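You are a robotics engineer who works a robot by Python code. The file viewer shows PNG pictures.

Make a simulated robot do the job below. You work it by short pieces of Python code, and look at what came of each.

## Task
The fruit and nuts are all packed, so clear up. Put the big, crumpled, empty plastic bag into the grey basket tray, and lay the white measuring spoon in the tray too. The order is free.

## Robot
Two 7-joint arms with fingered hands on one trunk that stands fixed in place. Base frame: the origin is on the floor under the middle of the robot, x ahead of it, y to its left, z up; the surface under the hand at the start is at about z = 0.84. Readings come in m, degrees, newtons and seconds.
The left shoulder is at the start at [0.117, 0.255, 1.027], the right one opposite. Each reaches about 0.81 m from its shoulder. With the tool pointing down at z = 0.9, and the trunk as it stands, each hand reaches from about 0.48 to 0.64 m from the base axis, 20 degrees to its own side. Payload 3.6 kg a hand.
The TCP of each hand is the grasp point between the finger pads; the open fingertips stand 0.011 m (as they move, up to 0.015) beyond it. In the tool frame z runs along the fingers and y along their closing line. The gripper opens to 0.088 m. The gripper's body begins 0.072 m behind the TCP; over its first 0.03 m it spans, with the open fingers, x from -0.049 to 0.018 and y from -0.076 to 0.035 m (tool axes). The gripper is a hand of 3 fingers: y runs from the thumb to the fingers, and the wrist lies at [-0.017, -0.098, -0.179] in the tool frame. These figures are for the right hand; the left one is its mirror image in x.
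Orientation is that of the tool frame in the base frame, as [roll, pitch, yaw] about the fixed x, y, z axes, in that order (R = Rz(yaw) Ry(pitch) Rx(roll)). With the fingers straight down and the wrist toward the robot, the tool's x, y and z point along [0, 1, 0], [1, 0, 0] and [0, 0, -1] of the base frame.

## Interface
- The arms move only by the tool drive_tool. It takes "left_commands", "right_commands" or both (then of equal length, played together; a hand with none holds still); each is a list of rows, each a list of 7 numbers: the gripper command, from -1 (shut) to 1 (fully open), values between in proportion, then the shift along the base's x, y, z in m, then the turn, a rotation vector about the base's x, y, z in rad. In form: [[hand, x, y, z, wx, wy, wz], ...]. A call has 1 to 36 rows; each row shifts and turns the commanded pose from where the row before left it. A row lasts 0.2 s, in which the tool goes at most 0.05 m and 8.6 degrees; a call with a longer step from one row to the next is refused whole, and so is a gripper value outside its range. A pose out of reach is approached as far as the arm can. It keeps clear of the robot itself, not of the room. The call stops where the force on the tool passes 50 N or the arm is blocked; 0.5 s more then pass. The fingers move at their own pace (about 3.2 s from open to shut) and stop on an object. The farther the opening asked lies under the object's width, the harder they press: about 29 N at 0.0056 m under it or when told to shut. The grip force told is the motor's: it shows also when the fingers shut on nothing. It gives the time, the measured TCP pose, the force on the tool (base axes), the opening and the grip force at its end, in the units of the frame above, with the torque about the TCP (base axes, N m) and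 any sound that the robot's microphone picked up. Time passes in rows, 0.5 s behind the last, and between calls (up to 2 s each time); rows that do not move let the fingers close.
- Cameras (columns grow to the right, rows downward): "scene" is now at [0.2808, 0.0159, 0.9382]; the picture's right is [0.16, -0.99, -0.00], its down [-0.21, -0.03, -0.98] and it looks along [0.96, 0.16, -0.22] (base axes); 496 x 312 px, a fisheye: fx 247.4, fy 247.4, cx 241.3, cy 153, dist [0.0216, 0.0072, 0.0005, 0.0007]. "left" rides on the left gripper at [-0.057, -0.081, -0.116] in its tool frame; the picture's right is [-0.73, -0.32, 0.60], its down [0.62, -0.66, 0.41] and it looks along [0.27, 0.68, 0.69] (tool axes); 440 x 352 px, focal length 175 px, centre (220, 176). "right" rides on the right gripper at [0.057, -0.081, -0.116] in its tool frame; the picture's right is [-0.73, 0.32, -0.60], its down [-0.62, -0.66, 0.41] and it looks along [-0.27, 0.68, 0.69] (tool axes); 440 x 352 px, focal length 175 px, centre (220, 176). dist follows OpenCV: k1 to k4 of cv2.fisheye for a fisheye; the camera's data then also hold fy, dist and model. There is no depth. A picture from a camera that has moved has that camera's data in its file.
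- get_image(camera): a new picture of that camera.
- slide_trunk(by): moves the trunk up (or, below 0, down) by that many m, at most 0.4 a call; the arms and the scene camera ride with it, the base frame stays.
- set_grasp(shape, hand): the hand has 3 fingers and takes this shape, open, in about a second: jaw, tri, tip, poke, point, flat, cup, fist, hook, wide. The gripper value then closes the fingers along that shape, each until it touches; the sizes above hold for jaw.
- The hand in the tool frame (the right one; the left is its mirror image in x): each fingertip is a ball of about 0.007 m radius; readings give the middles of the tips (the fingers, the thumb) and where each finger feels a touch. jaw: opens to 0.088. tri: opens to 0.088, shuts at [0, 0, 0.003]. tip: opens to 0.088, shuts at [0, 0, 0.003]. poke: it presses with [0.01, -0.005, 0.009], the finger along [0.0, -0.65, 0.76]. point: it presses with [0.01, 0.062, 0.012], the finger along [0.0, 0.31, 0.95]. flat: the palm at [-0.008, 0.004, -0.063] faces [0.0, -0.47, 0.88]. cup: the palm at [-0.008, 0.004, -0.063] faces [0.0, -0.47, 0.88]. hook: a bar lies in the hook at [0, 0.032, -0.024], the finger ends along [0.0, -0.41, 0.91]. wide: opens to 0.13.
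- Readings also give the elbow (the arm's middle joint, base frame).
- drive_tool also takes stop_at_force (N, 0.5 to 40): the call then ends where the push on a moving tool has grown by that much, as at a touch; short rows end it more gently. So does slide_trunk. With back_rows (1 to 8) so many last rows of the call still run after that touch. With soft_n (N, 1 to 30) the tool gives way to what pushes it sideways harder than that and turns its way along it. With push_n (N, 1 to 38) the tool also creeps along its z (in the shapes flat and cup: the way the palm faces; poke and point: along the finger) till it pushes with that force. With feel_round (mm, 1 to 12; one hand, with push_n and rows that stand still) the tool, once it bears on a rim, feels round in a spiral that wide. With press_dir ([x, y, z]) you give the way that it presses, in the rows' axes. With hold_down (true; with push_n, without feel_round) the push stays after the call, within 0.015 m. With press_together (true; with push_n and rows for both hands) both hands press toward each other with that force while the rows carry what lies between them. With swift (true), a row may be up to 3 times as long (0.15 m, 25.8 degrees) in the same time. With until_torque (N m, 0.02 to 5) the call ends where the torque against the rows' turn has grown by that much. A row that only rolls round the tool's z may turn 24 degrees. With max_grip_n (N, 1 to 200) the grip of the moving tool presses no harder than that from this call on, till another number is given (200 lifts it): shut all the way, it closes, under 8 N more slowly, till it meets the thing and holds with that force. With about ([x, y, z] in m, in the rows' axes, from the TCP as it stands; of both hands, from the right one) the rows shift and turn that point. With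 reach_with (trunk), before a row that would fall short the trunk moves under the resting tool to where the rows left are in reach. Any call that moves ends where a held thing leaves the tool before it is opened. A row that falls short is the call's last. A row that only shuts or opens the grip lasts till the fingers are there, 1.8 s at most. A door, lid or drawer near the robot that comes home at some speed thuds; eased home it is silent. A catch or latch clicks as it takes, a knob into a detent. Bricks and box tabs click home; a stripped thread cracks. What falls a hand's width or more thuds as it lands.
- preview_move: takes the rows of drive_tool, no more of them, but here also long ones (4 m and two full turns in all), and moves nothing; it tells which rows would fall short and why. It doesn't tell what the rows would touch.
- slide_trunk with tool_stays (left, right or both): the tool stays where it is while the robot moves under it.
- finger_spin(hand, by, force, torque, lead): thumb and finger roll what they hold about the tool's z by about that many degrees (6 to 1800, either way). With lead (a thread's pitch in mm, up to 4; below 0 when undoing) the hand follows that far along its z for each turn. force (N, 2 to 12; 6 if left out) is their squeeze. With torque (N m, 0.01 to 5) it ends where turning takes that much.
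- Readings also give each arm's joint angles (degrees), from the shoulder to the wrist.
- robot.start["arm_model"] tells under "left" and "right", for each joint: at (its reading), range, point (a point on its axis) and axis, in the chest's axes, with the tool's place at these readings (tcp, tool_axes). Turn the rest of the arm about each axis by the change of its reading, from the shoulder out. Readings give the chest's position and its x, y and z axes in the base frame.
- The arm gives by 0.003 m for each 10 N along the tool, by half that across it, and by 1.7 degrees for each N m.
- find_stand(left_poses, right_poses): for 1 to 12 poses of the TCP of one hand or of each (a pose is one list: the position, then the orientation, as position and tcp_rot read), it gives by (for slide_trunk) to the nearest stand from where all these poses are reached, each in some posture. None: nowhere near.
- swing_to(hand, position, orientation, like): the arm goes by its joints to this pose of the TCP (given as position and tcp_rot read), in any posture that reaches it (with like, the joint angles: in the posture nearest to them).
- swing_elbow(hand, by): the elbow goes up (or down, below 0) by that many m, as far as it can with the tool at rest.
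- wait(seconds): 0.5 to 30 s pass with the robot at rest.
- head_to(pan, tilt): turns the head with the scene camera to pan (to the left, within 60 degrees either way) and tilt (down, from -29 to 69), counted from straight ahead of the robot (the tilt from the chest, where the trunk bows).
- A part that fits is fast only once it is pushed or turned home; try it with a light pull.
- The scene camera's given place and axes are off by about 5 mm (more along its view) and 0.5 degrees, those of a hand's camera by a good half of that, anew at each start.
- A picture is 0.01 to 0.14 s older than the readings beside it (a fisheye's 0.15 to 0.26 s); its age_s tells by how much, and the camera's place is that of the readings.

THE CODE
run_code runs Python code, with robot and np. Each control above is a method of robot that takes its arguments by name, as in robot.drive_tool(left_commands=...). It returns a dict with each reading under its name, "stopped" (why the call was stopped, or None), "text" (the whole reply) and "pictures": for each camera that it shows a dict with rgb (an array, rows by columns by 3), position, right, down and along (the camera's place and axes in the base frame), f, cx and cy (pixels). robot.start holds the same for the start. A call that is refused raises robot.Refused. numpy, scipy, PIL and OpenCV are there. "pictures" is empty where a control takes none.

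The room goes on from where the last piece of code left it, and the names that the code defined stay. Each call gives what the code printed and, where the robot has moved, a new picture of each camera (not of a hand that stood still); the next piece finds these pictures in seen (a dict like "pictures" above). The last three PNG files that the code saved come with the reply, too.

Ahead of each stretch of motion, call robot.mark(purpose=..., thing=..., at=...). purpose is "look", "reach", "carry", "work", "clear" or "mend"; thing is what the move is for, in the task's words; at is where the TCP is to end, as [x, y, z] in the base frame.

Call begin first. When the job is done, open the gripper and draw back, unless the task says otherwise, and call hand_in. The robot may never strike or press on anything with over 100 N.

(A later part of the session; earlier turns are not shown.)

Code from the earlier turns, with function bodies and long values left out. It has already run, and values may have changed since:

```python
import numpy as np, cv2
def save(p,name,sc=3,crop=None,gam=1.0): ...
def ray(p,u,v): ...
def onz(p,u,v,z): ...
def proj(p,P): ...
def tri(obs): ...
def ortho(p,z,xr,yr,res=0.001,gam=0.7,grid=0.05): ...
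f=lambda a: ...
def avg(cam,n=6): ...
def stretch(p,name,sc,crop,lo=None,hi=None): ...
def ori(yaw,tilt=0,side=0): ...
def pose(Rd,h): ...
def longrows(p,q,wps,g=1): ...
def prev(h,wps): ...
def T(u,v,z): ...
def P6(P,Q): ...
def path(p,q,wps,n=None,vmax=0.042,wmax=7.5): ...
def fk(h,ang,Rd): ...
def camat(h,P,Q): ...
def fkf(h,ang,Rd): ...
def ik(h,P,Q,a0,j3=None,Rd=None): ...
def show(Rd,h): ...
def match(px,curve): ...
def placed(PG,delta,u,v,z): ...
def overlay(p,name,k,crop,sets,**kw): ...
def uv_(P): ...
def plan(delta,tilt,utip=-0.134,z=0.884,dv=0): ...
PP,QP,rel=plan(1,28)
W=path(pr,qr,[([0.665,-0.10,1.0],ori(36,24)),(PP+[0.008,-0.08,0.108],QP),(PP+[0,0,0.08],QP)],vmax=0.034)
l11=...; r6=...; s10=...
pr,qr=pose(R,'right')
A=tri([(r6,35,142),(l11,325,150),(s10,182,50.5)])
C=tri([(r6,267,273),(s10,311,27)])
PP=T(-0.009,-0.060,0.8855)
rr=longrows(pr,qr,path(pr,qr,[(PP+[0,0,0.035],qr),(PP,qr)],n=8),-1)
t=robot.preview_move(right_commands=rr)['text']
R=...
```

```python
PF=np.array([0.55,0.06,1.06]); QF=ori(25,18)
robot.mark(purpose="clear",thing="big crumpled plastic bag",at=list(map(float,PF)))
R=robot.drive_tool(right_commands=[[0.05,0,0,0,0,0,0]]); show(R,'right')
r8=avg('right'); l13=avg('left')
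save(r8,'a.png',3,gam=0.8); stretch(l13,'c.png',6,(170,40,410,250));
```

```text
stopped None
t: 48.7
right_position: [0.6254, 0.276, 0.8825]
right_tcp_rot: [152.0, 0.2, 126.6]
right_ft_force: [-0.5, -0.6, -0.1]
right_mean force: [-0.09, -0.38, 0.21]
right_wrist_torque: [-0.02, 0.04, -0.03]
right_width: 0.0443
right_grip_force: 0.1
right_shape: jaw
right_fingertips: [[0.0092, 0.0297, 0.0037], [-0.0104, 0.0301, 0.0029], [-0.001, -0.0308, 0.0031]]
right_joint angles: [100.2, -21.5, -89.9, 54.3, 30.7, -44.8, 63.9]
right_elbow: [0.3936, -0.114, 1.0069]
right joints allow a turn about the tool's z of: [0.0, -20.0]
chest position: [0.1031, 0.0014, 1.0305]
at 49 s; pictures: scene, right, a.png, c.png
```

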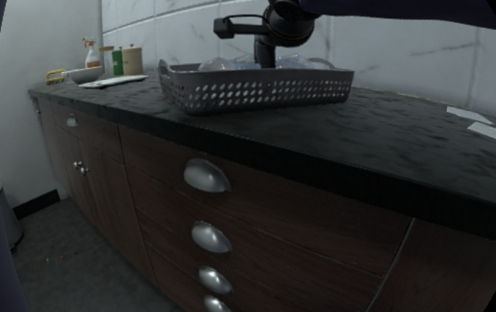

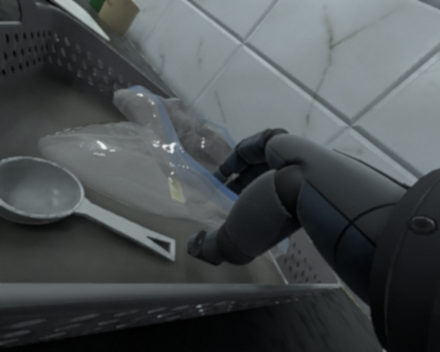

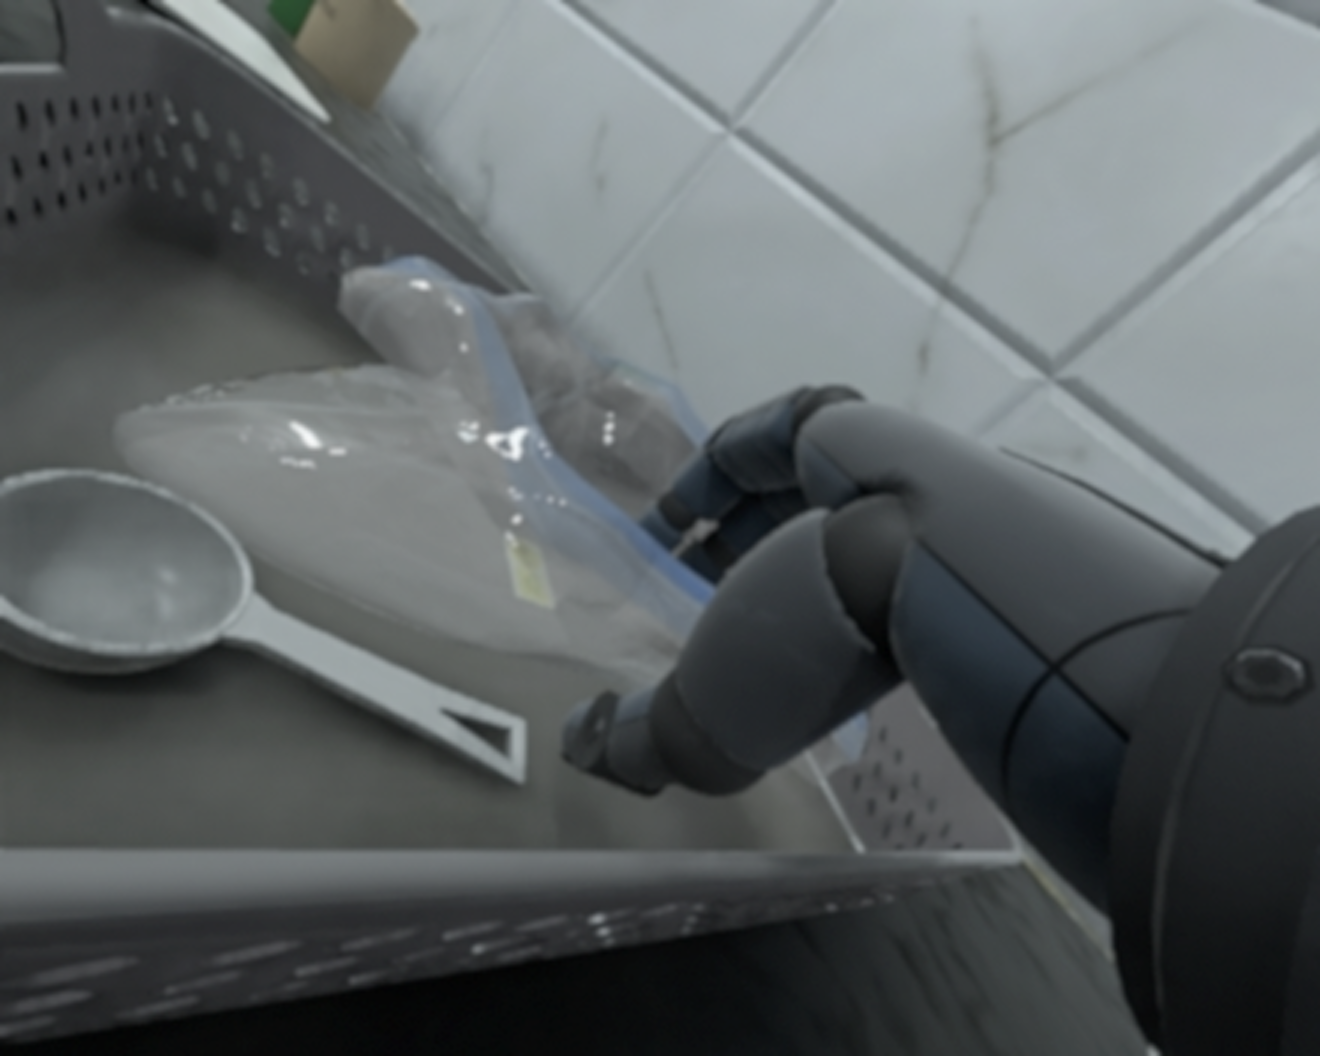

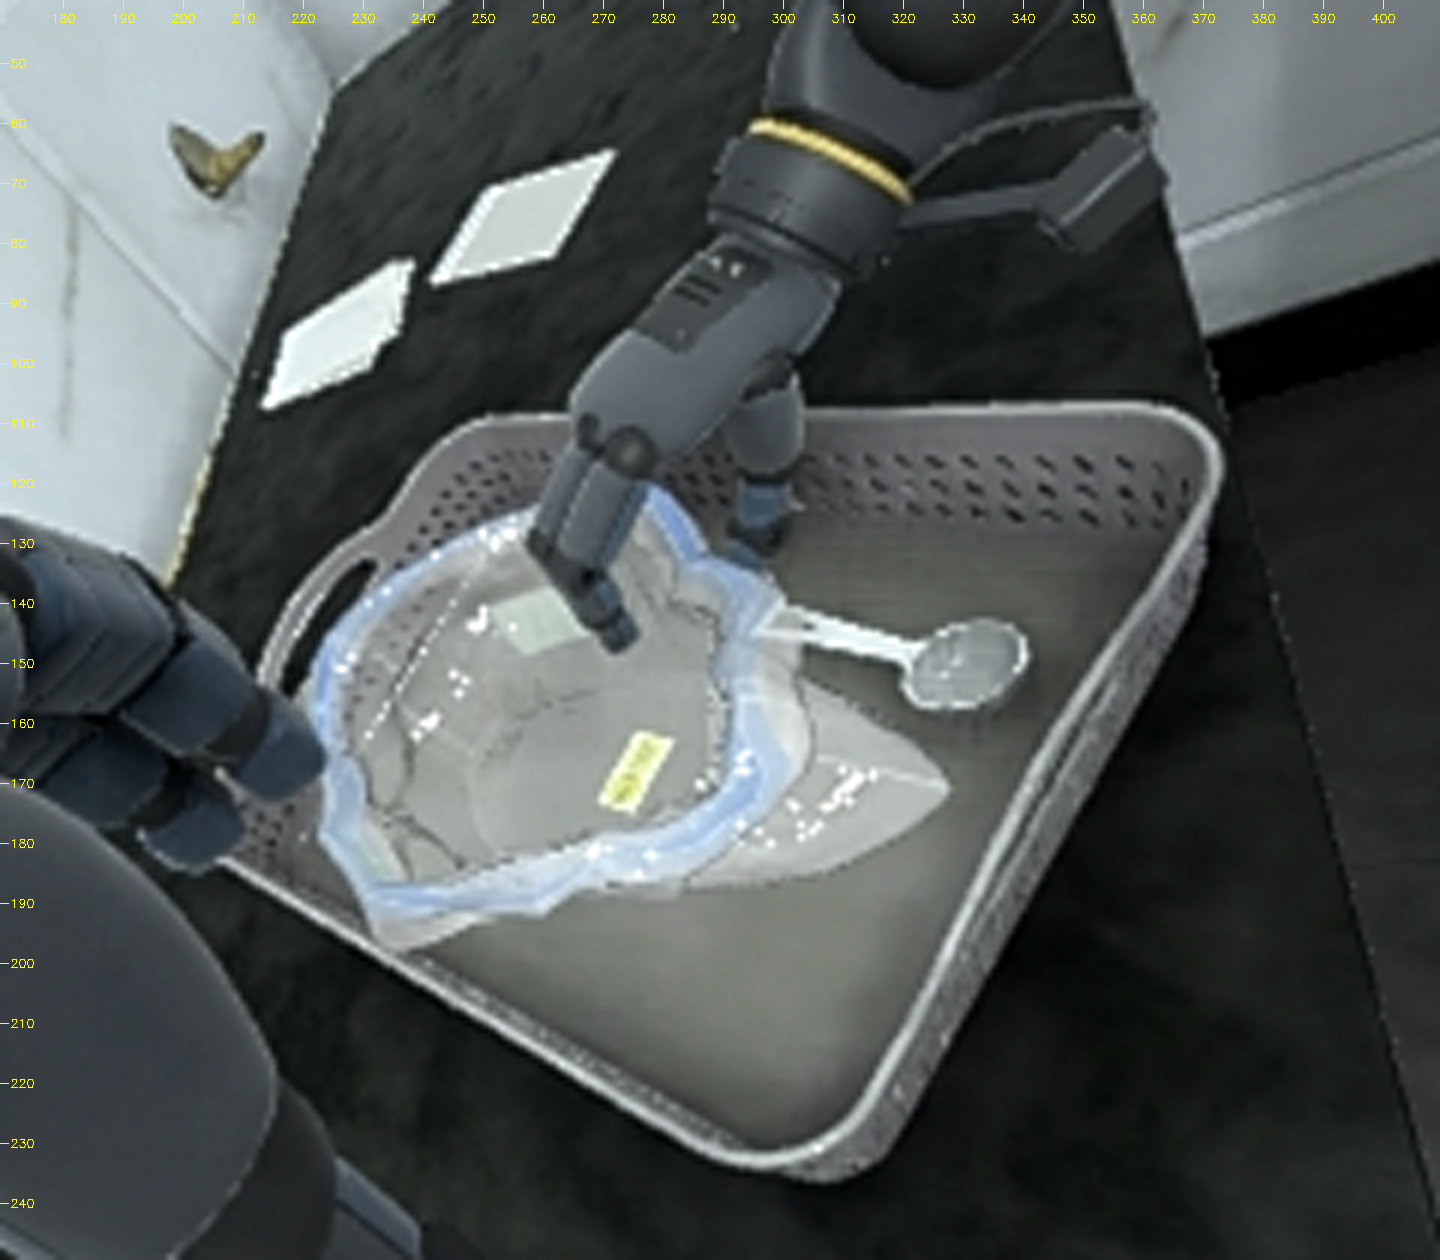

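```python
pr,qr=pose(R,'right'); back=-ori(37,20).apply([0,0,1])
PF=np.array([0.57,0.06,1.05]); QF=ori(33,22)
W=path(pr,qr,[(pr+0.035*back,qr),(pr+0.085*back,qr),(PF,QF)],vmax=0.03)
rr=longrows(pr,qr,W,0.05)
for row,w in zip(rr,W):
    if w[0][2]>0.975: row[0]=1.0
t=robot.preview_move(right_commands=rr)['text']; print(len(rr),t)
if t.startswith('every row'):
    robot.mark(purpose="clear",thing="big crumpled plastic bag",at=list(map(float,PF)))
    R=robot.drive_tool(right_commands=rr); show(R,'right')
    r9=avg('right'); s12=avg('scene'); l14=avg('left')
    save(r9,'a.png',3,gam=0.8); stretch(s12,'b.png',6,(150,0,360,120)); stretch(l14,'c.png',6,(170,40,410,250));
```

```text
15 every row is in reach
right fingertips at the last pose, as now bent (base frame): [[0.589, 0.084, 1.059], [0.599, 0.068, 1.059], [0.547, 0.045, 1.036]]
stopped None
t: 52.1
right_position: [0.5688, 0.0619, 1.0515]
right_tcp_rot: [157.9, -0.2, 123.1]
right_ft_force: [-0.2, -0.6, 0.1]
right_wrist_torque: [0.01, 0.01, 0.01]
right_width: 0.0824
right_grip_force: 0.1
right_shape: jaw
right_fingertips: [[0.0103, 0.0513, 0.0044], [-0.009, 0.0517, 0.0038], [0.0002, -0.0512, 0.0015]]
right_joint angles: [123.4, 17.7, -82.0, 103.5, 60.0, -66.1, 63.1]
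right_elbow: [0.4048, -0.3227, 1.1317]
right joints allow a turn about the tool's z of: [140.0, -130.0]
chest position: [0.1032, 0.0009, 1.0302]
at 52 s; pictures: scene, right, a.png, b.png, c.png
```

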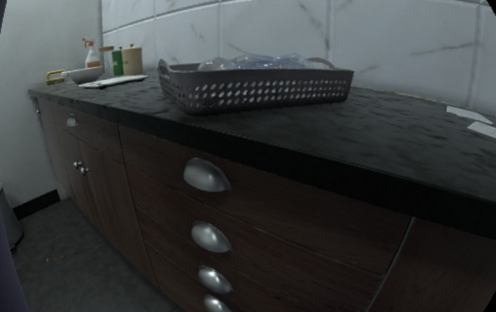

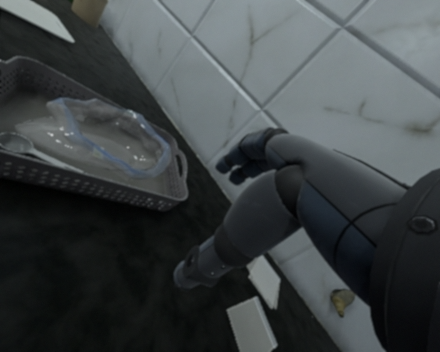

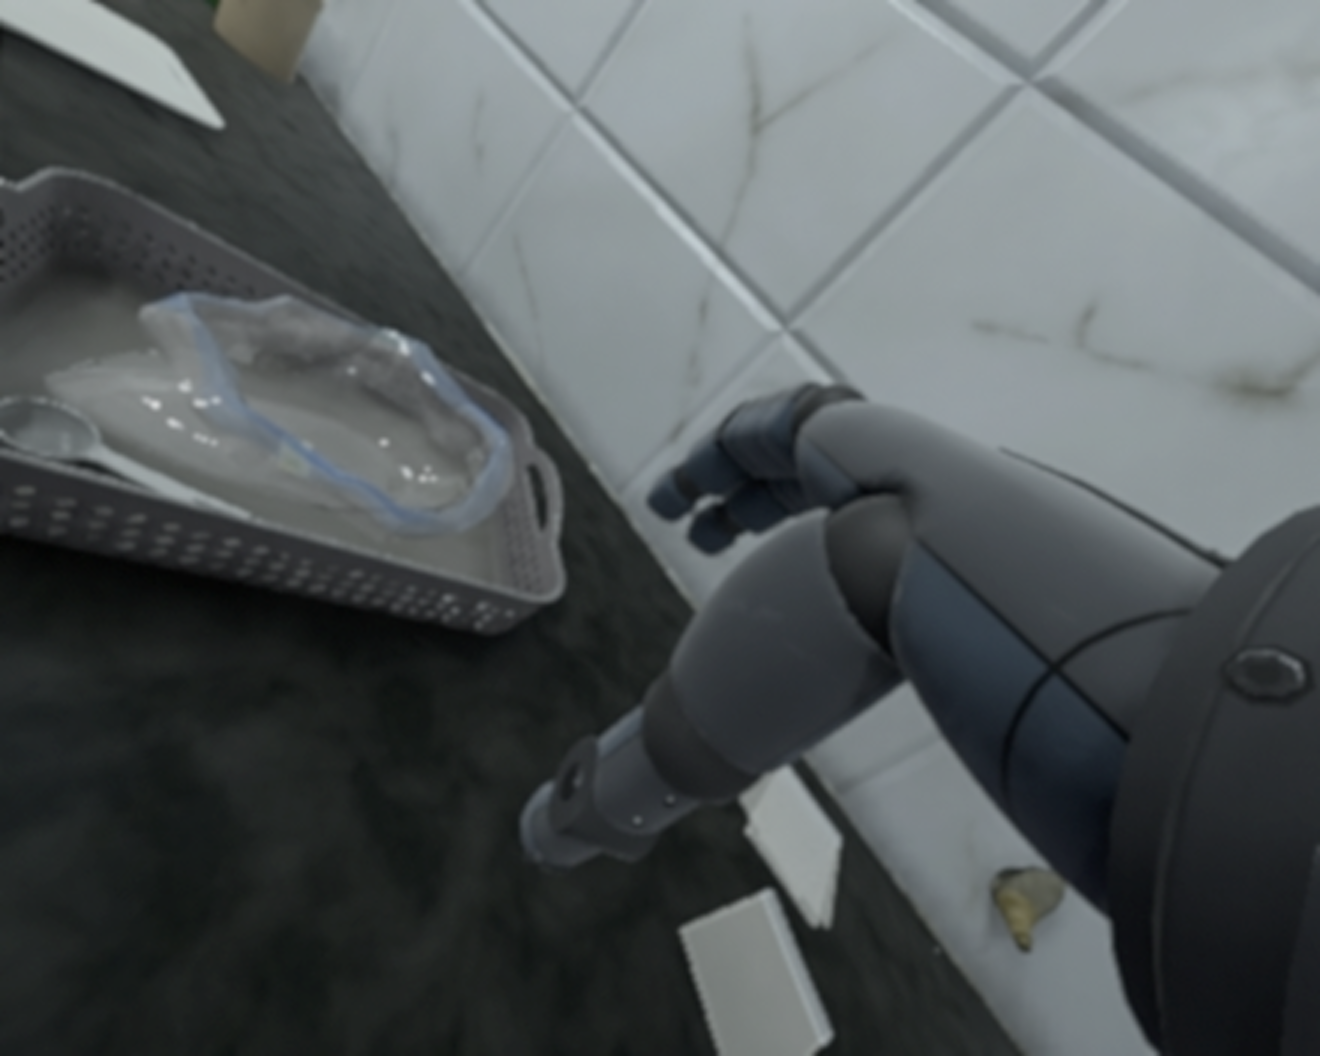

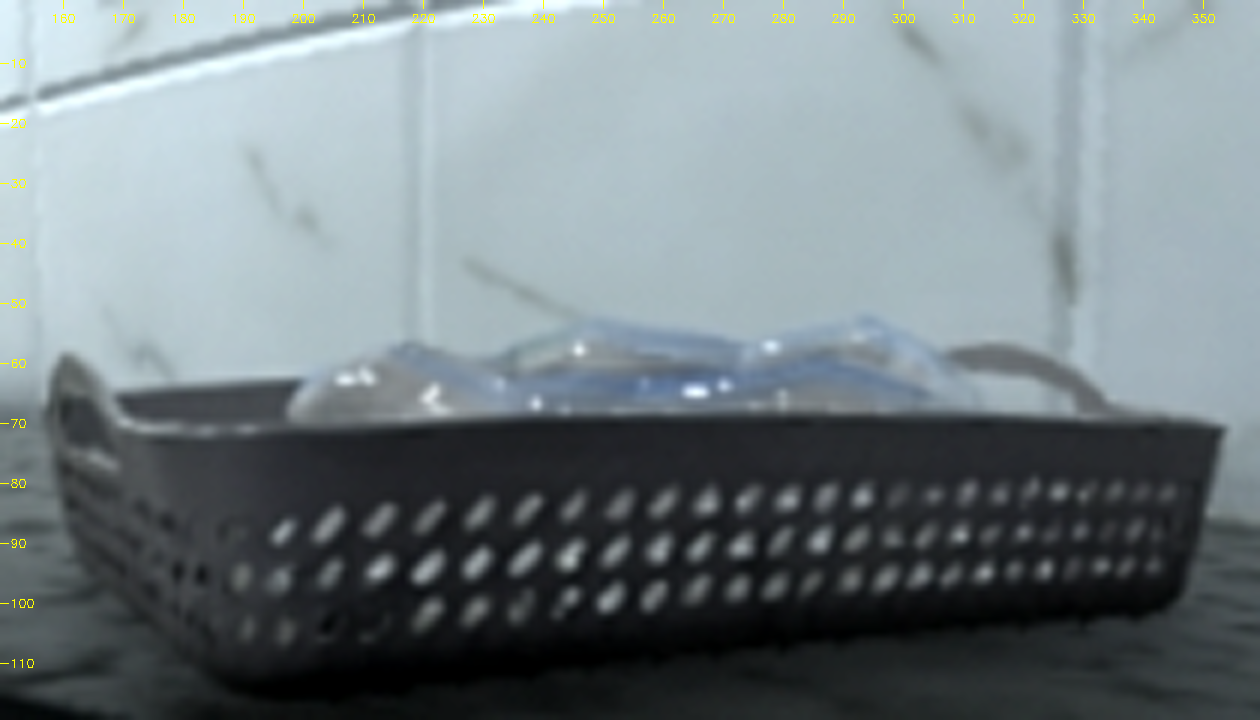

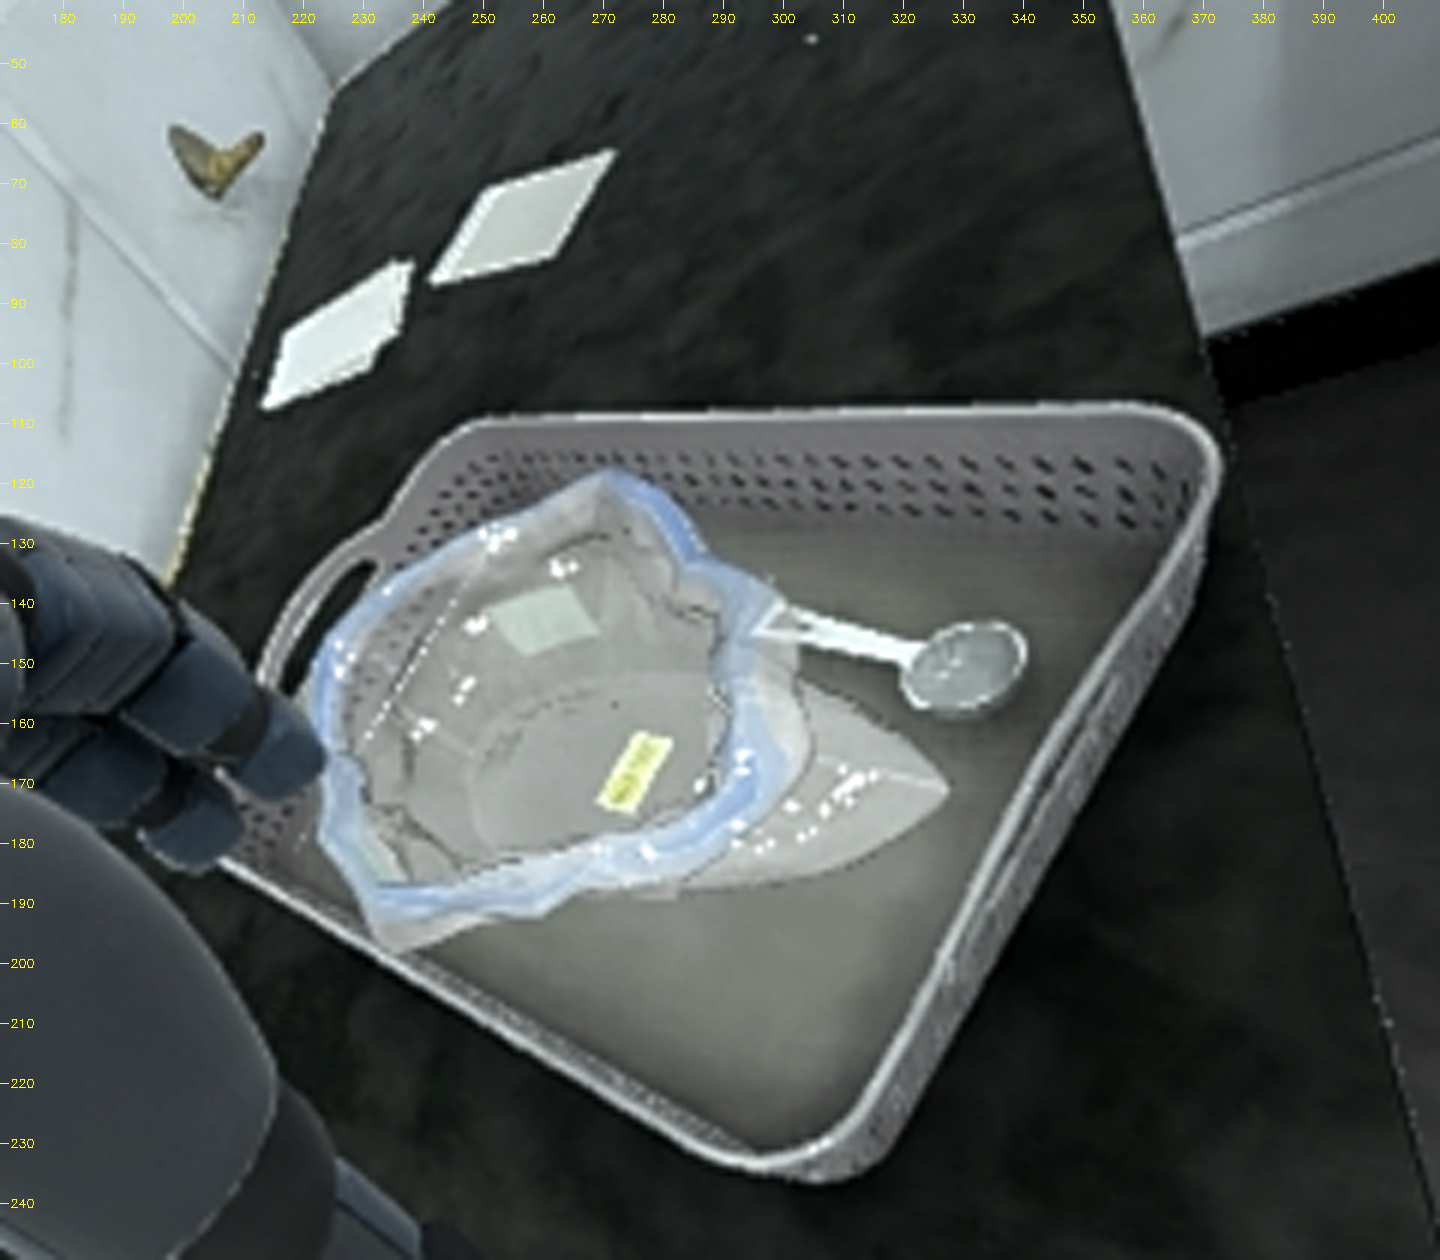

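Request:
hand_in()

```text
Handed in.
```

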